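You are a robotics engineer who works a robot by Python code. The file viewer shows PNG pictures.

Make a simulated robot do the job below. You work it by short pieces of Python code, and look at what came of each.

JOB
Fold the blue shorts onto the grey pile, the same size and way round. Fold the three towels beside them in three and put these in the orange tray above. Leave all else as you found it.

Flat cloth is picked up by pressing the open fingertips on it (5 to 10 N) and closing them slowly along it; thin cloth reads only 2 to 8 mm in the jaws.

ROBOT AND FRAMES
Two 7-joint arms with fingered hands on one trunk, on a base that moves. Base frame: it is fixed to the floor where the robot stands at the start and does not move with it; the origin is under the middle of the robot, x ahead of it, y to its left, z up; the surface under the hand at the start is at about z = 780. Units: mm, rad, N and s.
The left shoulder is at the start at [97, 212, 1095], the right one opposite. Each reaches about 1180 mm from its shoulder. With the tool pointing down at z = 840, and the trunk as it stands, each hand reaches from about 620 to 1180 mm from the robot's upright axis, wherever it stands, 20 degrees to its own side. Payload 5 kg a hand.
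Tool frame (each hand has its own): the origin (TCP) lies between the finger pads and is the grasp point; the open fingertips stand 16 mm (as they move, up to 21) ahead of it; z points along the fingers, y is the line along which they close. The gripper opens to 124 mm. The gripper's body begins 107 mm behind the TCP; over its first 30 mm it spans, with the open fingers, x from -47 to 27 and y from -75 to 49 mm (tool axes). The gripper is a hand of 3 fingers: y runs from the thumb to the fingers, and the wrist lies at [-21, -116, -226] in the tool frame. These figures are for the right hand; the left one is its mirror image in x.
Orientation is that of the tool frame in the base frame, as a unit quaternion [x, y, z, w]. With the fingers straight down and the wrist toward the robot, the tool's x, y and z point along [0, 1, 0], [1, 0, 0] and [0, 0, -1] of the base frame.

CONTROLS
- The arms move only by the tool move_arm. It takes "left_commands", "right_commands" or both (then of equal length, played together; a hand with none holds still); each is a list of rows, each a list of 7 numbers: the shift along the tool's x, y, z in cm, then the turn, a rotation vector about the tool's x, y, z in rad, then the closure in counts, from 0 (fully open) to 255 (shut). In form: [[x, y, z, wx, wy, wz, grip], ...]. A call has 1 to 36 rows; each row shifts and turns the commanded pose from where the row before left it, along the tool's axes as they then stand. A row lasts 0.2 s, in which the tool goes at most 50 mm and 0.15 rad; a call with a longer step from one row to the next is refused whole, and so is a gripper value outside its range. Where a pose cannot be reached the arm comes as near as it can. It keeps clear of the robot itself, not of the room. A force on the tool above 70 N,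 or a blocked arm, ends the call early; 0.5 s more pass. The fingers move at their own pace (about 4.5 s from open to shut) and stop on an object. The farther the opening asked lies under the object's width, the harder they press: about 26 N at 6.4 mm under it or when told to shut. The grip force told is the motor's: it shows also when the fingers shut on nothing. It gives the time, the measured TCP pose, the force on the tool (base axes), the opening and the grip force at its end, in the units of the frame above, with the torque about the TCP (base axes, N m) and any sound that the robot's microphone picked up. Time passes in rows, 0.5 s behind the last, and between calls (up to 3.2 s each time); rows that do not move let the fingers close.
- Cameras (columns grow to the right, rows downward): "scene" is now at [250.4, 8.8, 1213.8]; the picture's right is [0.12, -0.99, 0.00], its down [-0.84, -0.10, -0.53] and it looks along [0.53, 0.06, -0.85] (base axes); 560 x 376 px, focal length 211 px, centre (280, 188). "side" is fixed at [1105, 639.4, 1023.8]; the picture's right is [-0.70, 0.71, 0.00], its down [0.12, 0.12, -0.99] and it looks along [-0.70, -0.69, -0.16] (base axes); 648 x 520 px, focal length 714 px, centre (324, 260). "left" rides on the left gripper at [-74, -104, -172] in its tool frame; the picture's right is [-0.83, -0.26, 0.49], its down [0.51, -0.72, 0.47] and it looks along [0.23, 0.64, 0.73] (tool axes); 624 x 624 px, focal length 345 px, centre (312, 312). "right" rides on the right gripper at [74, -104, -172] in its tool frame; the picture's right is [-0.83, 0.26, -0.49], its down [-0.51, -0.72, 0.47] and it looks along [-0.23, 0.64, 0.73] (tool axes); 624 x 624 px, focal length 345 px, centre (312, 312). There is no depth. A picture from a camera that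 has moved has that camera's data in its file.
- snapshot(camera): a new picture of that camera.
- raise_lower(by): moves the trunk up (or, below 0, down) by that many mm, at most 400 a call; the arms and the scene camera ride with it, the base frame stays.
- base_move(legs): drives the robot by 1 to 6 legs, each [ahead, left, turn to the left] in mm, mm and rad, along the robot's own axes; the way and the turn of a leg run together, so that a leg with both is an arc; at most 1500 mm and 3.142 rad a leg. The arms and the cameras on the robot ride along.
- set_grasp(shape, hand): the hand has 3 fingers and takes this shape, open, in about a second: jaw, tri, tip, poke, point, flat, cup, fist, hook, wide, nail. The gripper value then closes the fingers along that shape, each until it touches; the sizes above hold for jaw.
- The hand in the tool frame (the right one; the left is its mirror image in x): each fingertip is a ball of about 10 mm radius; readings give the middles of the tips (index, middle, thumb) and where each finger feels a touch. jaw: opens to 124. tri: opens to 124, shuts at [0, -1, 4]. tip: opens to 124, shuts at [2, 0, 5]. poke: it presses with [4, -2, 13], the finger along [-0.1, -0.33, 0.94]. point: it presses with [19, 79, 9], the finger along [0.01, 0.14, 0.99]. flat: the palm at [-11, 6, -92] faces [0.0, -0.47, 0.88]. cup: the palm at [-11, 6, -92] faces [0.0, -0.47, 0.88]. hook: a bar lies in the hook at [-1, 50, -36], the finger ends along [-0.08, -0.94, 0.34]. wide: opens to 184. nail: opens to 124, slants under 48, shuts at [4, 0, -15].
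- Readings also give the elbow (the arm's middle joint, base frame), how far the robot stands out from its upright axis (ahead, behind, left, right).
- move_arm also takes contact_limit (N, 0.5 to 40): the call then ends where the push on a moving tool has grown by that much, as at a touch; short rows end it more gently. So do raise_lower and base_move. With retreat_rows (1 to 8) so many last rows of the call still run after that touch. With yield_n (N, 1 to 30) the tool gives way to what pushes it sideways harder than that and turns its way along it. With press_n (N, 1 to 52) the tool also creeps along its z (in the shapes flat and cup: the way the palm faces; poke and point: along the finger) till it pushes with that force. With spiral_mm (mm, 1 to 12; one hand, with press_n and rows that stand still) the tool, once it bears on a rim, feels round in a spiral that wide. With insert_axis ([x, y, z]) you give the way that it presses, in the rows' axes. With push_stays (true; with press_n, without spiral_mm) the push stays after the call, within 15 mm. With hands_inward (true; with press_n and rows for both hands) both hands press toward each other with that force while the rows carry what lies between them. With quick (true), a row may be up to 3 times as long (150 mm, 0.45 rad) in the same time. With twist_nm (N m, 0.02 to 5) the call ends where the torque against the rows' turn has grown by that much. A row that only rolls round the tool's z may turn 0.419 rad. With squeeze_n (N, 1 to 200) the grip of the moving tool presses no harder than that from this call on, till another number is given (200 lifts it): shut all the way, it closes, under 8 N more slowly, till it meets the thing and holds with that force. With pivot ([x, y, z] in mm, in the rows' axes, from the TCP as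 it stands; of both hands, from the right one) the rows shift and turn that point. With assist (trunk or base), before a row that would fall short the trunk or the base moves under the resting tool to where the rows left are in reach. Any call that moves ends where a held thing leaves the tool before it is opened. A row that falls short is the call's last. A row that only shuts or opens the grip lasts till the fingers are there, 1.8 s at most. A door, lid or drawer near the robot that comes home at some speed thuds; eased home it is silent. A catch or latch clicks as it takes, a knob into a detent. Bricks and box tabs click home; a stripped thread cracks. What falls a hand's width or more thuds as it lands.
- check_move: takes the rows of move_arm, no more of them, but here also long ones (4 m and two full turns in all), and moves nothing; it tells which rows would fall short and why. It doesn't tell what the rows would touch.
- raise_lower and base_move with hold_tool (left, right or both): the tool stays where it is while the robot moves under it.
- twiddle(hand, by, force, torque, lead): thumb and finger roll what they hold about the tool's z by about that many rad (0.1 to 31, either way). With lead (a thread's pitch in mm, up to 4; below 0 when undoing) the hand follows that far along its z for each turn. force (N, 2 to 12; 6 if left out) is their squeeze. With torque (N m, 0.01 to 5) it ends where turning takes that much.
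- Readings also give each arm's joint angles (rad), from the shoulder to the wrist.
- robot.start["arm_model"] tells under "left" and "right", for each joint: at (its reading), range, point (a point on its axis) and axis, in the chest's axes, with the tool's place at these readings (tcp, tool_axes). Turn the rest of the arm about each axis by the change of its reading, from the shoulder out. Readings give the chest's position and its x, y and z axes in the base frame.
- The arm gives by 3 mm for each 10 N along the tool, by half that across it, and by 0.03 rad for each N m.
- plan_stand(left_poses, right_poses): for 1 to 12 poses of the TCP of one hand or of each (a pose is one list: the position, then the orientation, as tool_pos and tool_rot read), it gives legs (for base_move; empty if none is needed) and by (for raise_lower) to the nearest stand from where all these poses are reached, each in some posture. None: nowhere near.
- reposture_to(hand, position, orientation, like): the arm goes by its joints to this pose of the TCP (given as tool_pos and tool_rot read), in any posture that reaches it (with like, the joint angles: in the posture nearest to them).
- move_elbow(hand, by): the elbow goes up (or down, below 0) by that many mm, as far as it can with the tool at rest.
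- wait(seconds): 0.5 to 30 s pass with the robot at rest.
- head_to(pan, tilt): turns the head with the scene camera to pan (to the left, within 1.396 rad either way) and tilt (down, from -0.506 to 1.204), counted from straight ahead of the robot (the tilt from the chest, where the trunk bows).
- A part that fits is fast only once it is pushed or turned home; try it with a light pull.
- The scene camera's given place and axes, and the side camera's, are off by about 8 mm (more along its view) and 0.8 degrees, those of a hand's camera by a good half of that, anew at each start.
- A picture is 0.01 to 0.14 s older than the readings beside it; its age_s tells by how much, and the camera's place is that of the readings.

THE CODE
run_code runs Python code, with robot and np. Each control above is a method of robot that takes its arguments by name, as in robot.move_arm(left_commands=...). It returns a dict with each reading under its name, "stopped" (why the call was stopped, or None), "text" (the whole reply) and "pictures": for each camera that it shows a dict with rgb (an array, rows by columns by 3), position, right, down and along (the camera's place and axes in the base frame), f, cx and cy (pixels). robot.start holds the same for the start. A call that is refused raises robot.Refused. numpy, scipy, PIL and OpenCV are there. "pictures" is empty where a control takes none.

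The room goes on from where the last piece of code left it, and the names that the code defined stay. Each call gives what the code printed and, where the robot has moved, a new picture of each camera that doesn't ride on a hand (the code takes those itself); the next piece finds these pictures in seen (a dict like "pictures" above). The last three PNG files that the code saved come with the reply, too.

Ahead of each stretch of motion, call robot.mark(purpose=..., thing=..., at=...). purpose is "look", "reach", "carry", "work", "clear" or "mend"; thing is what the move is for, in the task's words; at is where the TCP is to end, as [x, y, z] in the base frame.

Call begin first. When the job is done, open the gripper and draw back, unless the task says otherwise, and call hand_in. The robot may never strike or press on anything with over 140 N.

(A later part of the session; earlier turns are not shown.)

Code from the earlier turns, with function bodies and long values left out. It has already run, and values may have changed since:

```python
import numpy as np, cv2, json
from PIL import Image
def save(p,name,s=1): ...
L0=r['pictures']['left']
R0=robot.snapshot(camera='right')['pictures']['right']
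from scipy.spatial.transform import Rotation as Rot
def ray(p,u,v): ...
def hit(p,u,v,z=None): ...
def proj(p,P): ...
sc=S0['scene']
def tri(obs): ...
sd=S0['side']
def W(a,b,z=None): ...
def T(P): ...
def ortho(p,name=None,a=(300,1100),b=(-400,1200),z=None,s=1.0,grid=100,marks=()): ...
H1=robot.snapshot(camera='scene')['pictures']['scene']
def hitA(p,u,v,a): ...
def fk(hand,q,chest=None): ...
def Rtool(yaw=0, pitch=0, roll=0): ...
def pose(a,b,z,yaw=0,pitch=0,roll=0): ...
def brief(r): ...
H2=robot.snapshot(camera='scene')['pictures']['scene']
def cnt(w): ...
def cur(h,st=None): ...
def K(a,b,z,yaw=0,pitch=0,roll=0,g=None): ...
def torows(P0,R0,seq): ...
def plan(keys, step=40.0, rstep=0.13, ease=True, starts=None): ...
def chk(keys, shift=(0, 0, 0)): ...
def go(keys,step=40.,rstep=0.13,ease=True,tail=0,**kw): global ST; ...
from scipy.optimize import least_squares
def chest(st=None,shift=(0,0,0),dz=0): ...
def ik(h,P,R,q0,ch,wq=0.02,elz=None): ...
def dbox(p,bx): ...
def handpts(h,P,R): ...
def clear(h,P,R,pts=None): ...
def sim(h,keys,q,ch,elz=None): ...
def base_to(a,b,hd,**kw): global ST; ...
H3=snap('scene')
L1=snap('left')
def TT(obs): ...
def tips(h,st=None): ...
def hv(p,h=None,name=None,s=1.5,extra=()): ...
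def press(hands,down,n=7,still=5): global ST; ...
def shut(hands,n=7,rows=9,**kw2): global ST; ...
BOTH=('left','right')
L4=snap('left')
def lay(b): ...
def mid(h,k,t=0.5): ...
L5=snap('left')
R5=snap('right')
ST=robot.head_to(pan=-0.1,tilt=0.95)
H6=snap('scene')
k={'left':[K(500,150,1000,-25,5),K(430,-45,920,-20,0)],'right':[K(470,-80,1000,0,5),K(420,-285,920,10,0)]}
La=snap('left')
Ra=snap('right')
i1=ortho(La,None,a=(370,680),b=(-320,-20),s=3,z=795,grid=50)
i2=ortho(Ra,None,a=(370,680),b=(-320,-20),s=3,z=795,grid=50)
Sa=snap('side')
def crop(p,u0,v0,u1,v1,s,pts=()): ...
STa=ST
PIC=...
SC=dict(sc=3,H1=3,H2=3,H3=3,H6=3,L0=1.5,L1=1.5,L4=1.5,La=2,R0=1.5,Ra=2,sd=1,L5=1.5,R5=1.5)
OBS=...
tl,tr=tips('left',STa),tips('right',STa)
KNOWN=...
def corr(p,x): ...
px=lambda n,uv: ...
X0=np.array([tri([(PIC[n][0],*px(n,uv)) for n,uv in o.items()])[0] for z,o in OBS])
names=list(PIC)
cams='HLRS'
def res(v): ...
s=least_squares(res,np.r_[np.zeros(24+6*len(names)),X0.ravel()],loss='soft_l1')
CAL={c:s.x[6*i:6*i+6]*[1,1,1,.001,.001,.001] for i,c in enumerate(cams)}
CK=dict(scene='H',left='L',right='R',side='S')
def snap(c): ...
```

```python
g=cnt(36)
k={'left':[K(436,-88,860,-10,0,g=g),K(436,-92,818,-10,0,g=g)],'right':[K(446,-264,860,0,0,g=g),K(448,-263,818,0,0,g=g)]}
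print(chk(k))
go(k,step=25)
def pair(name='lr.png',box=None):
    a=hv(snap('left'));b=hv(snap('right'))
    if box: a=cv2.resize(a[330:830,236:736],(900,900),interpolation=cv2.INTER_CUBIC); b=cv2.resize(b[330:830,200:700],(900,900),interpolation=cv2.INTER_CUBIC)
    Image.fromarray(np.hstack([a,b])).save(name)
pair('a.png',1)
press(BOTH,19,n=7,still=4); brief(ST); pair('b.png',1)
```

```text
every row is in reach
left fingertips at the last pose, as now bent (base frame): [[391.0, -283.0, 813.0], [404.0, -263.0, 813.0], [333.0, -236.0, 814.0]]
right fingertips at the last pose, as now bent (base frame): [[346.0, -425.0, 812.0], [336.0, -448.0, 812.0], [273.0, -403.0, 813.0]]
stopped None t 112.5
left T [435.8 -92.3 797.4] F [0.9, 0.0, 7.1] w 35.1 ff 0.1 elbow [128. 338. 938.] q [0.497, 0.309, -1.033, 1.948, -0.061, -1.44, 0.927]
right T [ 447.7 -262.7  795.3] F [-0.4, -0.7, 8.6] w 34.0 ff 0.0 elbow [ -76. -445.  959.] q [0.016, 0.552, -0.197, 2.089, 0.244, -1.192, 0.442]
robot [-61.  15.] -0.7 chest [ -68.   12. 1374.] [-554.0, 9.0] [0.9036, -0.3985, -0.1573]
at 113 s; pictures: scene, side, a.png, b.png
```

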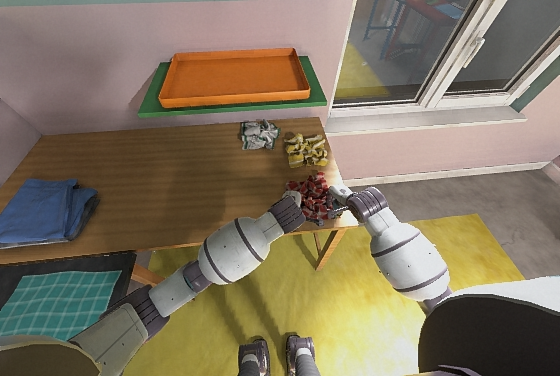

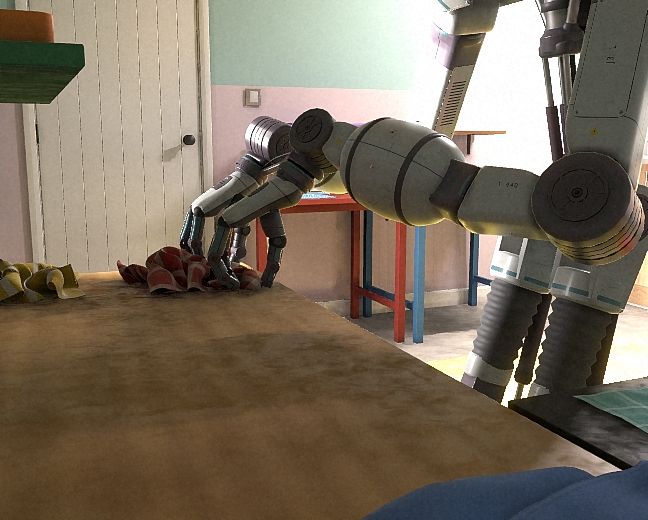

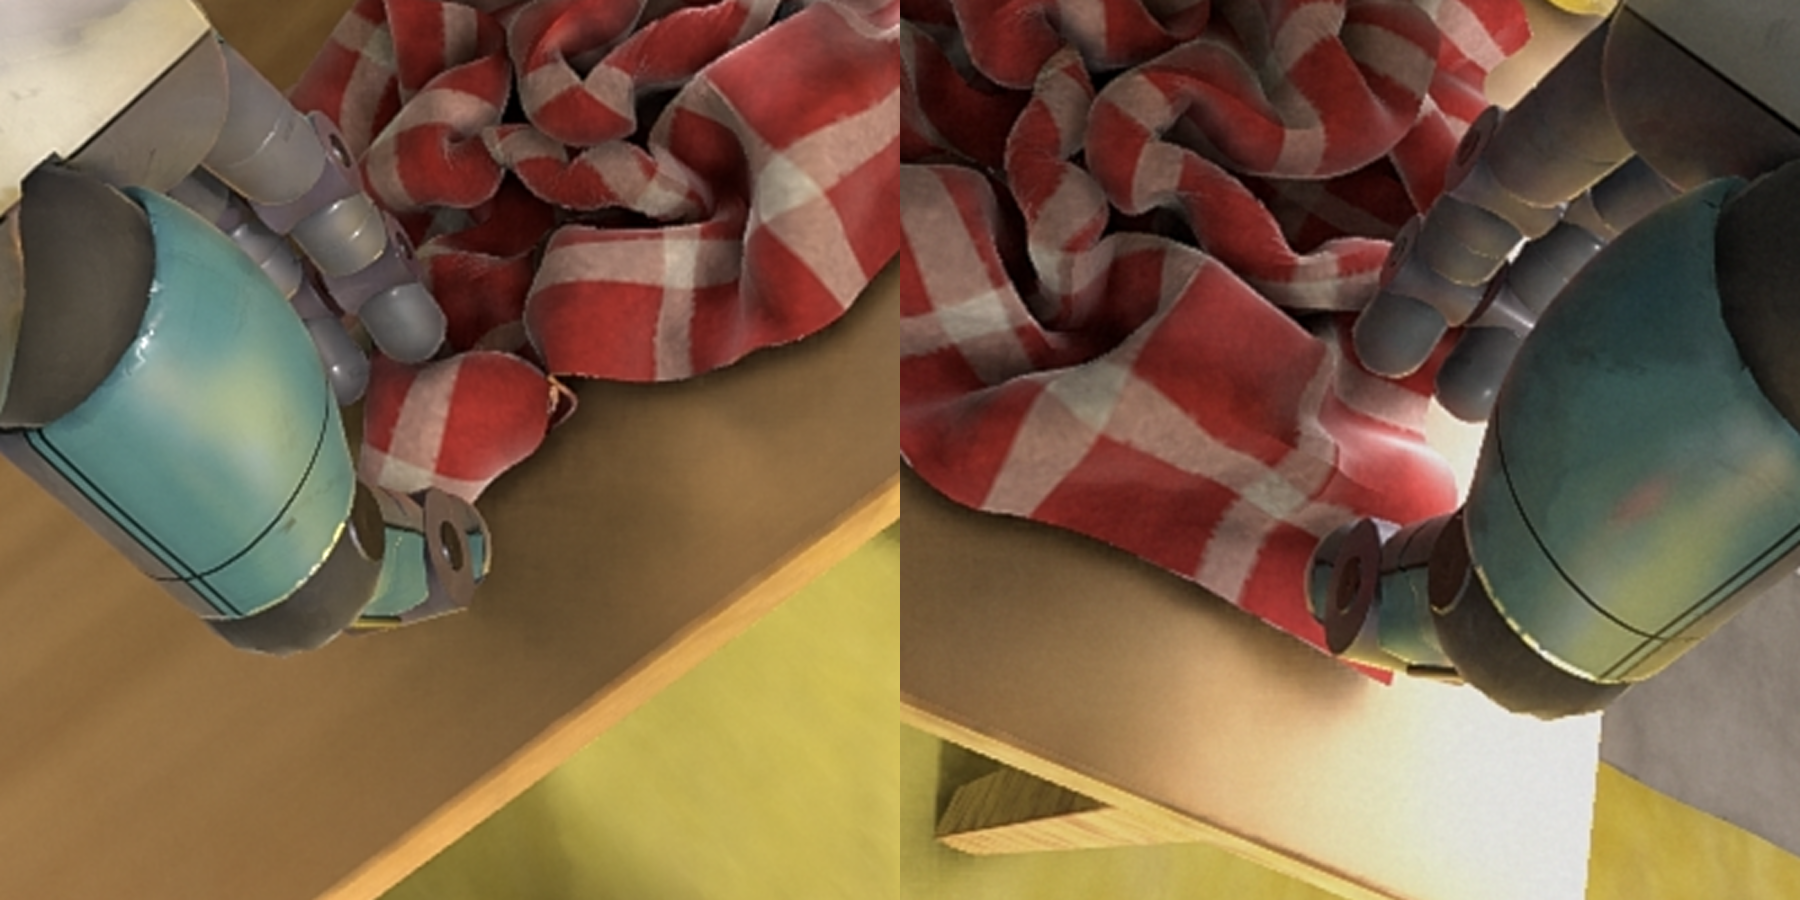

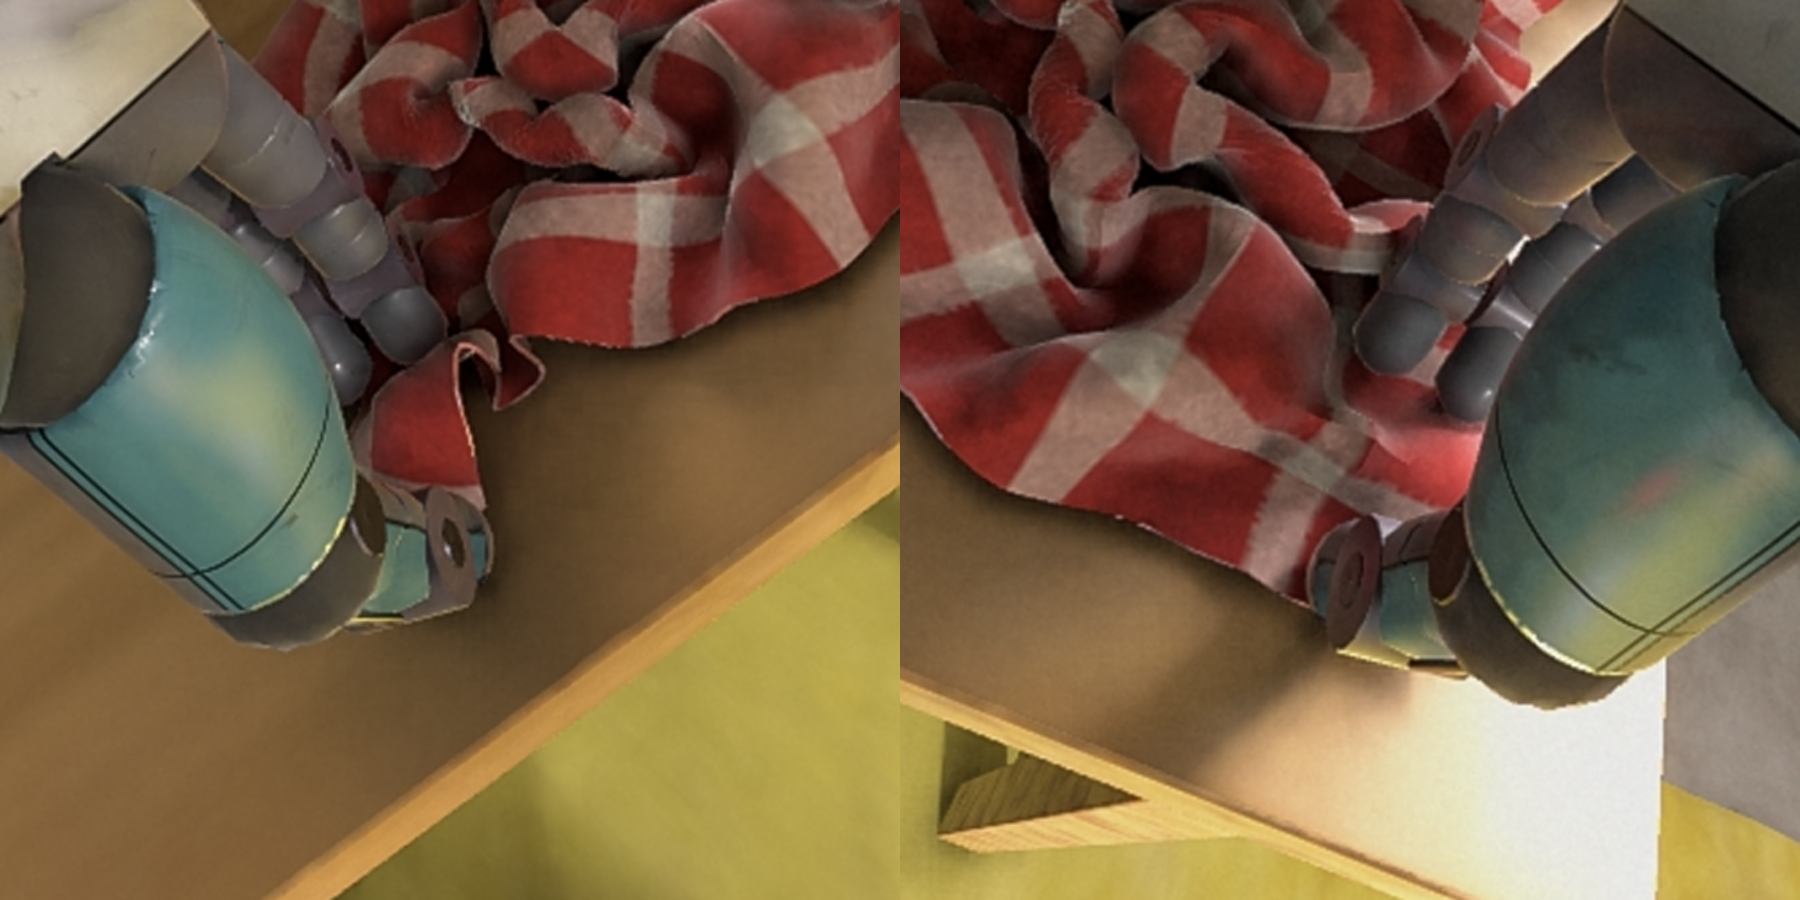

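```python
shut(BOTH,n=7,rows=8); brief(ST); pair('a.png',1)
if min(ST[h+'_gripper_width'] for h in BOTH)>1.5:
    robot.mark(purpose="work",thing="red towel: lift and spread it",at=list(W(500,30,1200)))
    go({'left':[K(436,-80,860,-10,0),K(460,40,1000,-5,0)],'right':[K(448,-258,860,0,0),K(460,-170,1000,0,0)]},step=25); brief(ST)
    pair('b.png')
    save(snap('side'),'s1.png',2)
```

```text
stopped None t 117.5
left T [435.3 -93.7 796.5] F [-1.5, -1.0, 8.6] w 4.1 ff 25.8 elbow [128. 336. 938.] q [0.496, 0.307, -1.031, 1.944, -0.059, -1.436, 0.927]
right T [ 448.4 -262.8  793.6] F [0.2, 0.5, 5.5] w 7.0 ff 26.2 elbow [ -76. -444.  959.] q [0.014, 0.55, -0.197, 2.086, 0.241, -1.182, 0.442]
robot [-61.  15.] -0.7 chest [ -68.   12. 1374.] [-554.0, 9.0] [0.9036, -0.3986, -0.1567]
off left 4.7 0.007
stopped None t 120.6
left T [461.5  41.2 995.7] F [-0.3, -0.1, -0.7] w 0.4 ff 25.9 elbow [178. 406. 987.] q [0.62, 0.447, -0.747, 2.288, 0.229, -1.808, 0.833]
right T [ 460.2 -169.3  996.2] F [-0.1, -0.1, 0.1] w 6.7 ff 26.5 elbow [  67. -410.  955.] q [0.358, 0.471, -0.307, 2.351, 0.276, -1.754, 0.539]
robot [-61.  15.] -0.7 chest [ -67.   12. 1374.] [-554.0, 9.0] [0.9035, -0.3984, -0.1577]
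at 121 s; pictures: scene, side, a.png, b.png, s1.png
```

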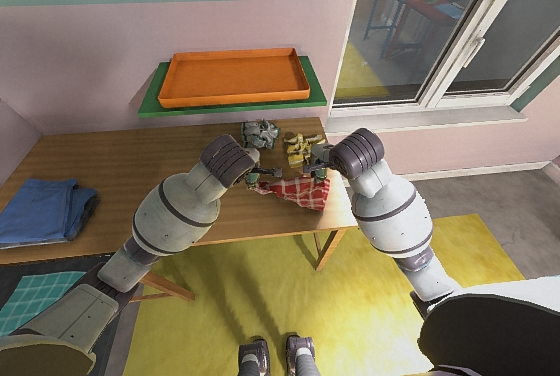

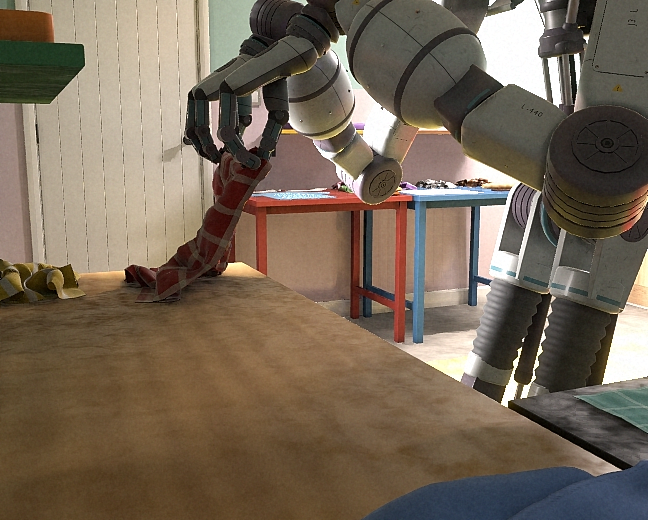

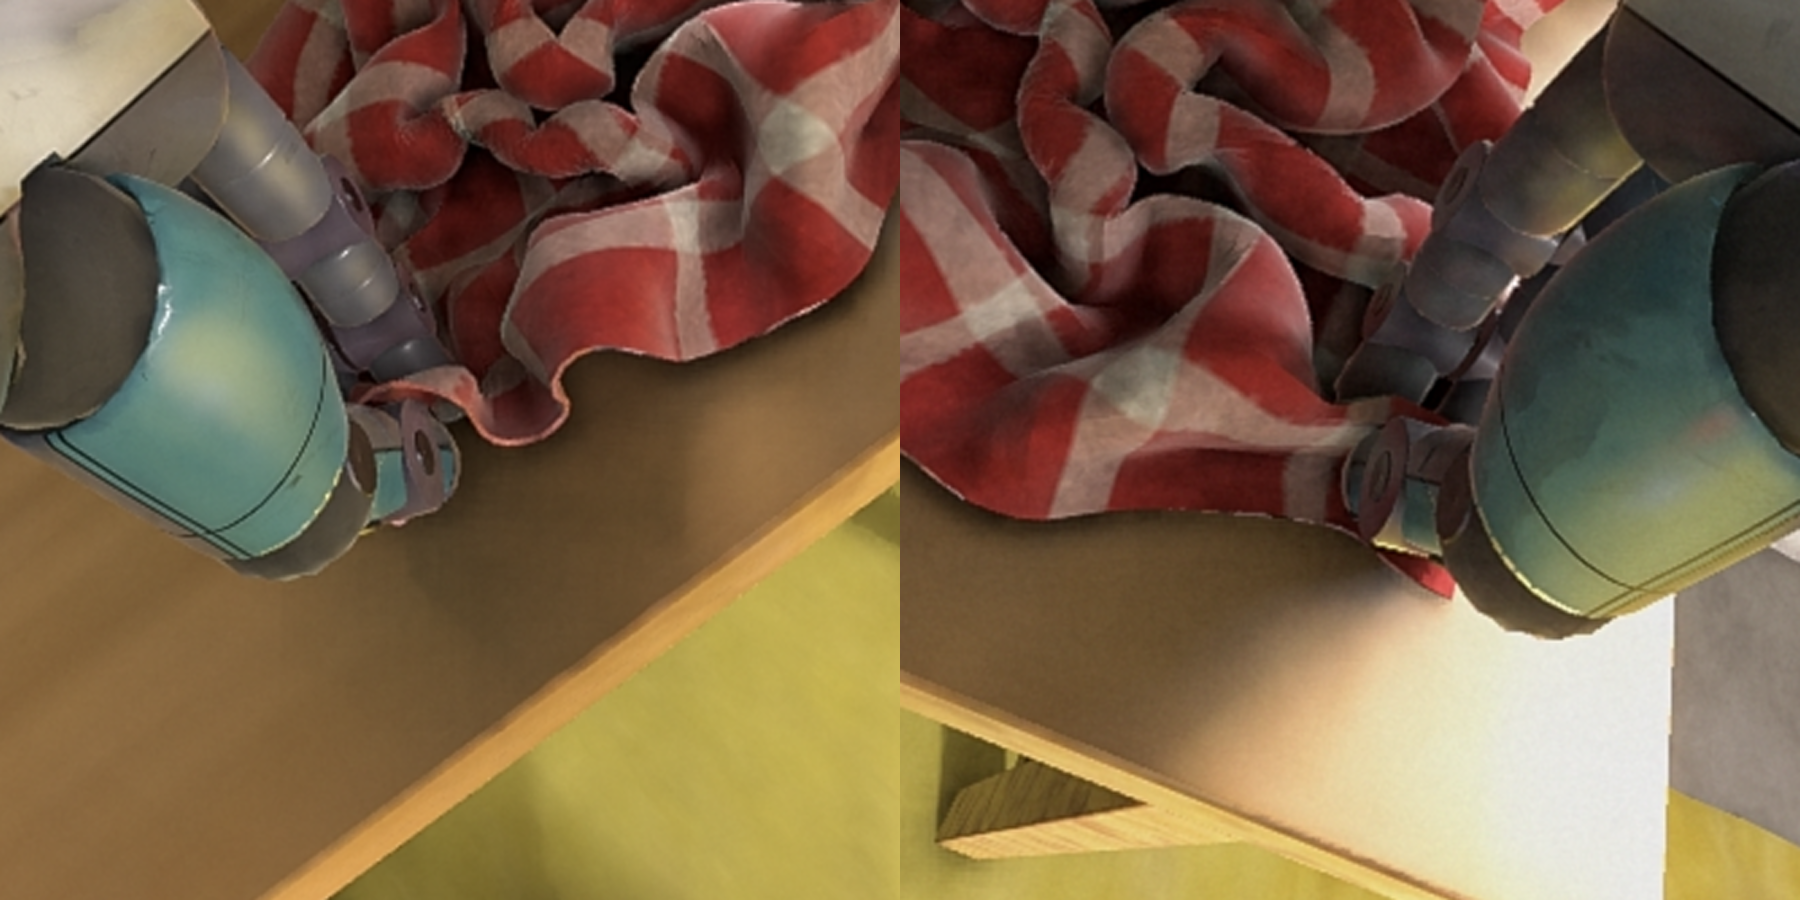

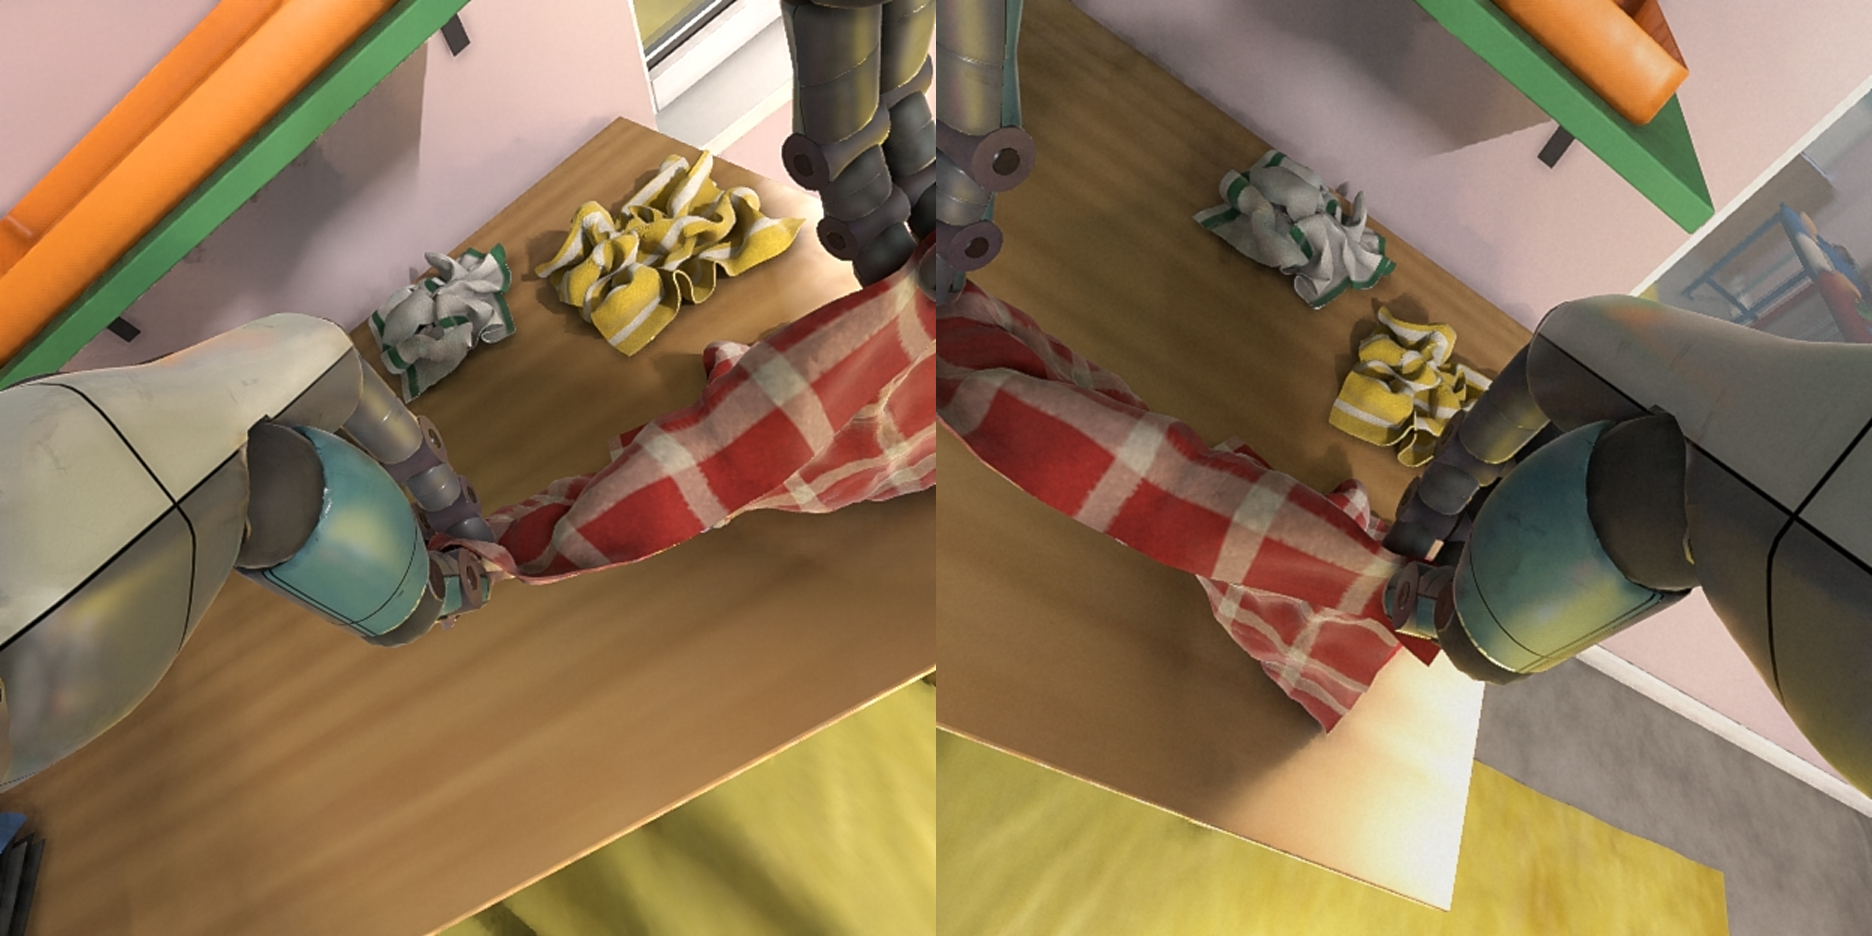

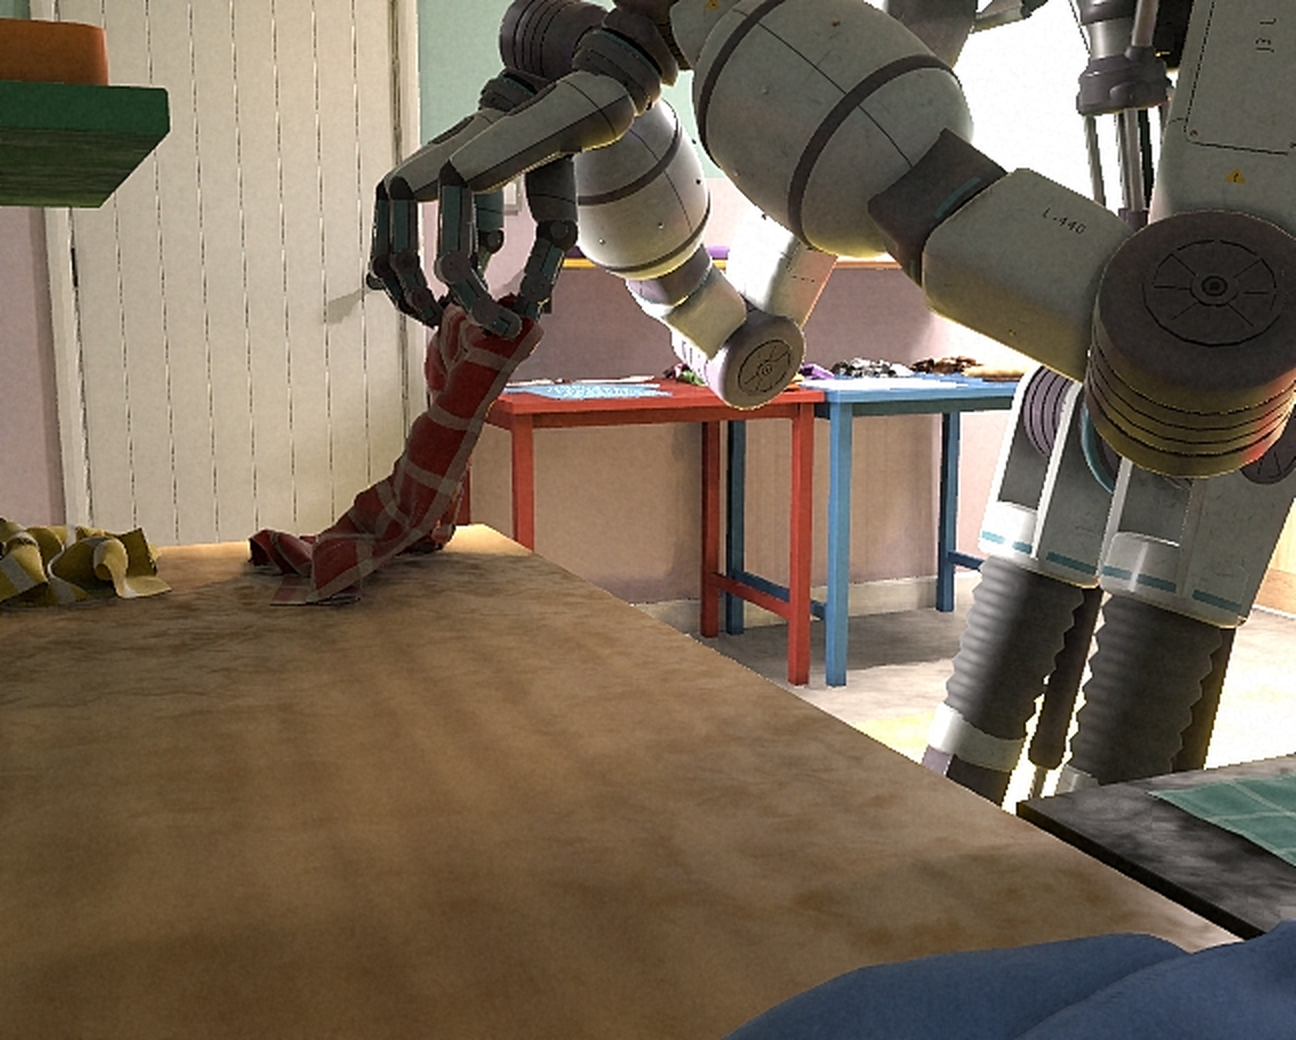

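```python
Lb=snap('left');Rb=snap('right')
a=TT([(Lb,672/1.5,452/1.5),(Rb,210/1.5,447/1.5)]);b=TT([(Lb,778/1.5,380/1.5),(Rb,320/1.5,505/1.5)])
print(a,b,np.linalg.norm(a[0]-b[0]))
e1=TT([(Lb,598/1.5,566/1.5),(Rb,24/1.5,441/1.5)]);e2=TT([(Lb,711/1.5,528/1.5),(Rb,150/1.5,527/1.5)]);e3=TT([(Lb,816/1.5,457/1.5),(Rb,280/1.5,578/1.5)])
print(e1,e2,e3)
Rq=corr(Ra,CAL['R'])
print([T(hit(Rq,u/2,v/2,784)).round(0) for u,v in [(489,878),(411,815),(310,758),(525,825)]])
hv(Lb,None,'l.png',s=2);hv(Rb,None,'r.png',s=2);
```

```text
(array([458., -57., 984.]), [[np.float64(-0.2), np.float64(-0.2)], [np.float64(-0.2), np.float64(0.3)]]) (array([ 455., -101.,  992.]), [[np.float64(-0.2), np.float64(-0.2)], [np.float64(-0.1), np.float64(0.2)]]) 44.82186966202994
(array([437.,  -7., 971.]), [[np.float64(2.8), np.float64(3.1)], [np.float64(2.5), np.float64(-4.5)]]) (array([433., -53., 958.]), [[np.float64(1.0), np.float64(1.0)], [np.float64(0.7), np.float64(-1.4)]]) (array([ 438., -103.,  953.]), [[np.float64(-0.3), np.float64(-0.3)], [np.float64(-0.2), np.float64(0.4)]])
[array([ 412., -287.,  784.]), array([ 415., -243.,  784.]), array([ 409., -194.,  784.]), array([ 442., -289.,  784.])]
at 121 s; pictures: l.png, r.png
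```

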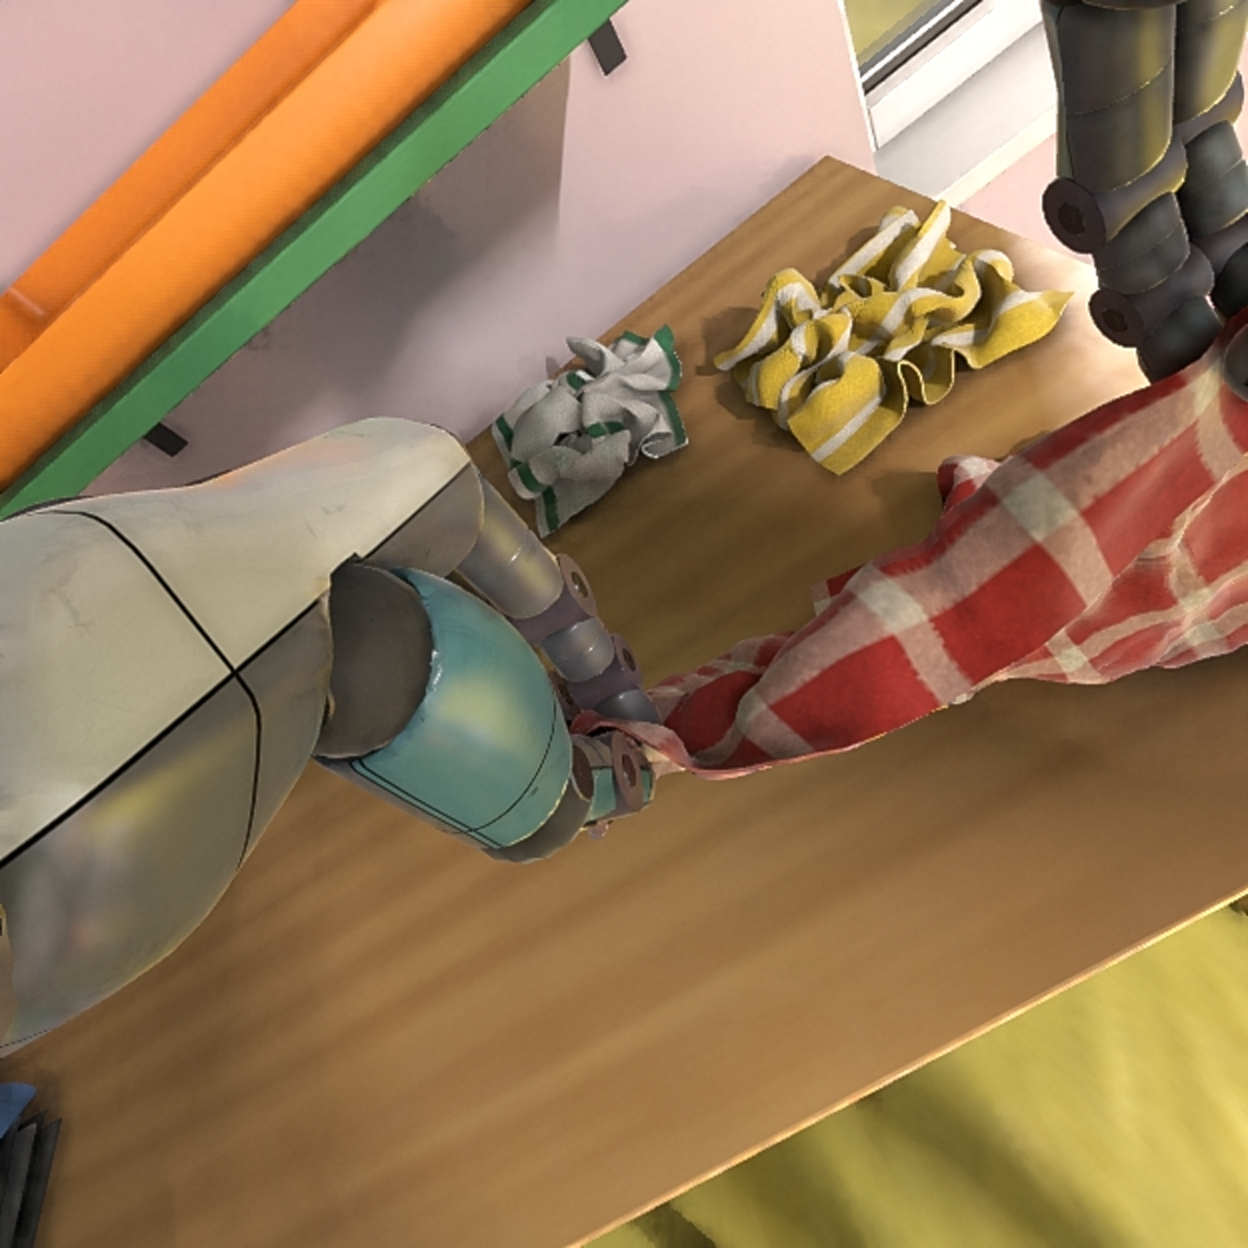

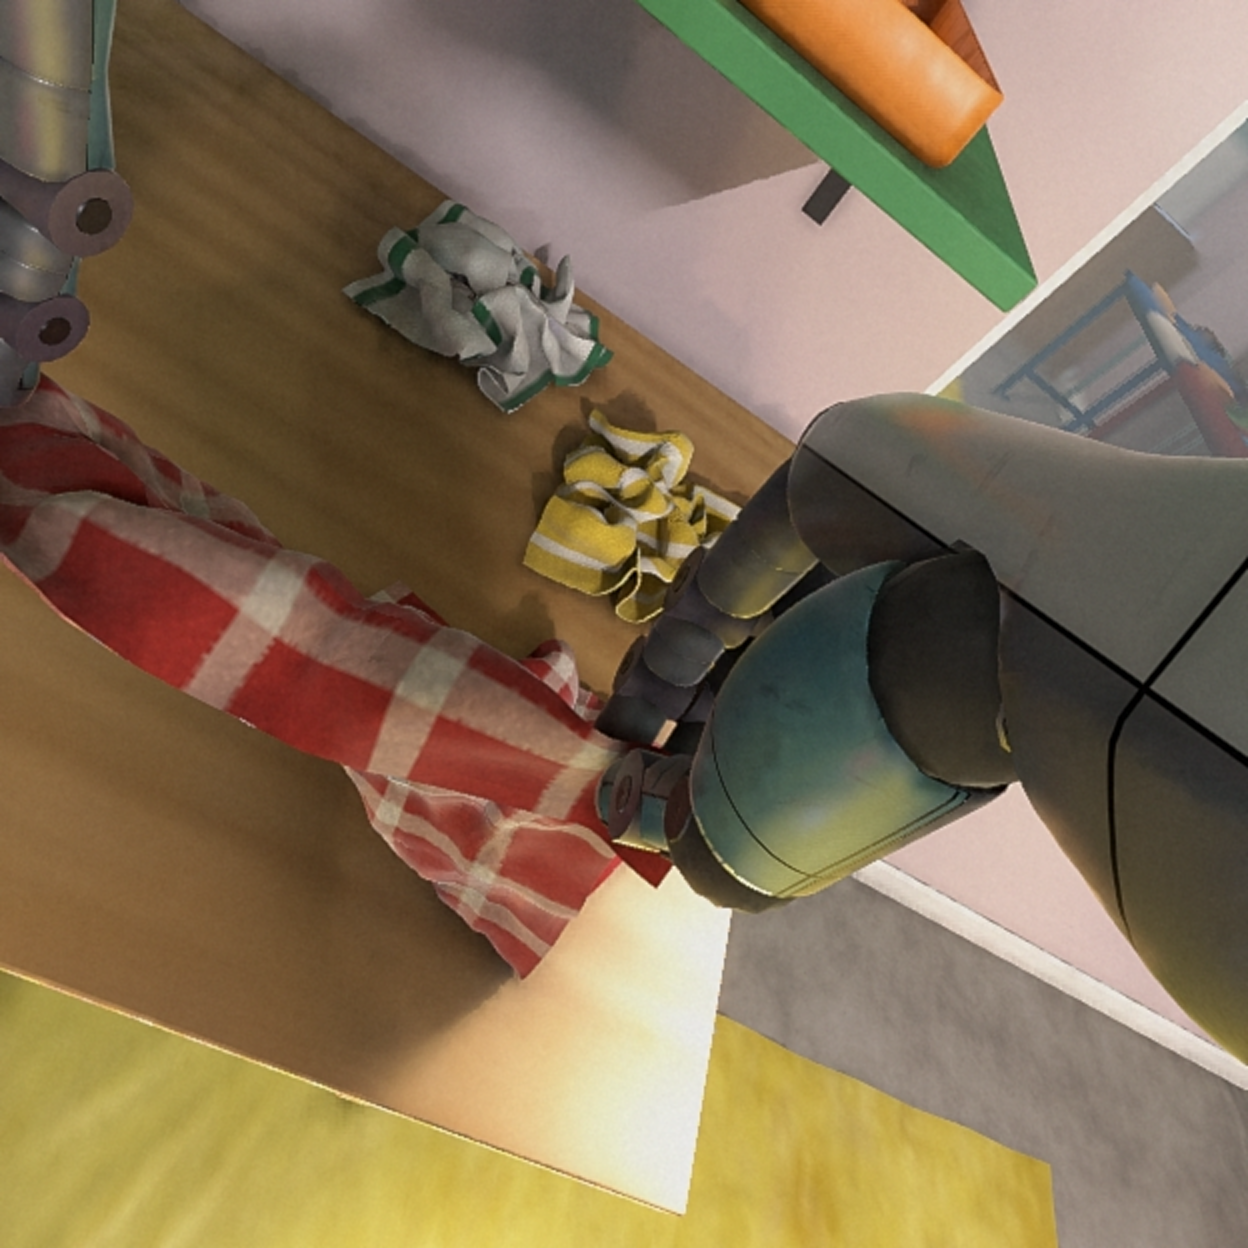

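```python
robot.mark(purpose="work",thing="red towel: let it hang open",at=list(W(300,235,1020)))
go({'left':[K(470,122,1020,0,5)],'right':[K(470,-100,1020,0,5)]},step=22); brief(ST)
brief(base_to(-225,130,0))
pair('b.png')
save(snap('side'),'s1.png',2)
save(snap('scene'),'h.png',3)
```

```text
stopped None t 122.6
left T [ 469.1  122.  1020.3] F [-0.2, -0.3, -0.5] w 0.4 ff 25.5 elbow [ 143.  470. 1006.] q [0.559, 0.592, -0.625, 2.377, 0.244, -1.745, 0.853]
right T [ 470.6  -99.9 1020. ] F [-0.3, 0.0, 0.2] w 6.7 ff 26.2 elbow [ 103. -362.  945.] q [0.435, 0.374, -0.454, 2.365, 0.11, -1.787, 0.588]
robot [-61.  15.] -0.7 chest [ -67.   12. 1374.] [-554.0, 9.0] [0.9034, -0.3984, -0.1584]
stopped None t 124.9
left T [ 302.3  239.1 1020.5] F [0.3, -0.3, -0.8] w 0.4 ff 25.7 elbow [ -26.  585. 1005.] q [0.56, 0.59, -0.628, 2.377, 0.232, -1.751, 0.859]
right T [ 304.5   17.1 1019.4] F [0.0, -0.1, -0.2] w 6.7 ff 25.9 elbow [ -63. -246.  945.] q [0.433, 0.374, -0.454, 2.365, 0.112, -1.787, 0.588]
robot [-229.  128.] -0.3 chest [-233.  126. 1374.] [-554.0, 10.0] [0.9054, -0.3937, -0.1589]
at 125 s; pictures: scene, side, b.png, s1.png, h.png
```

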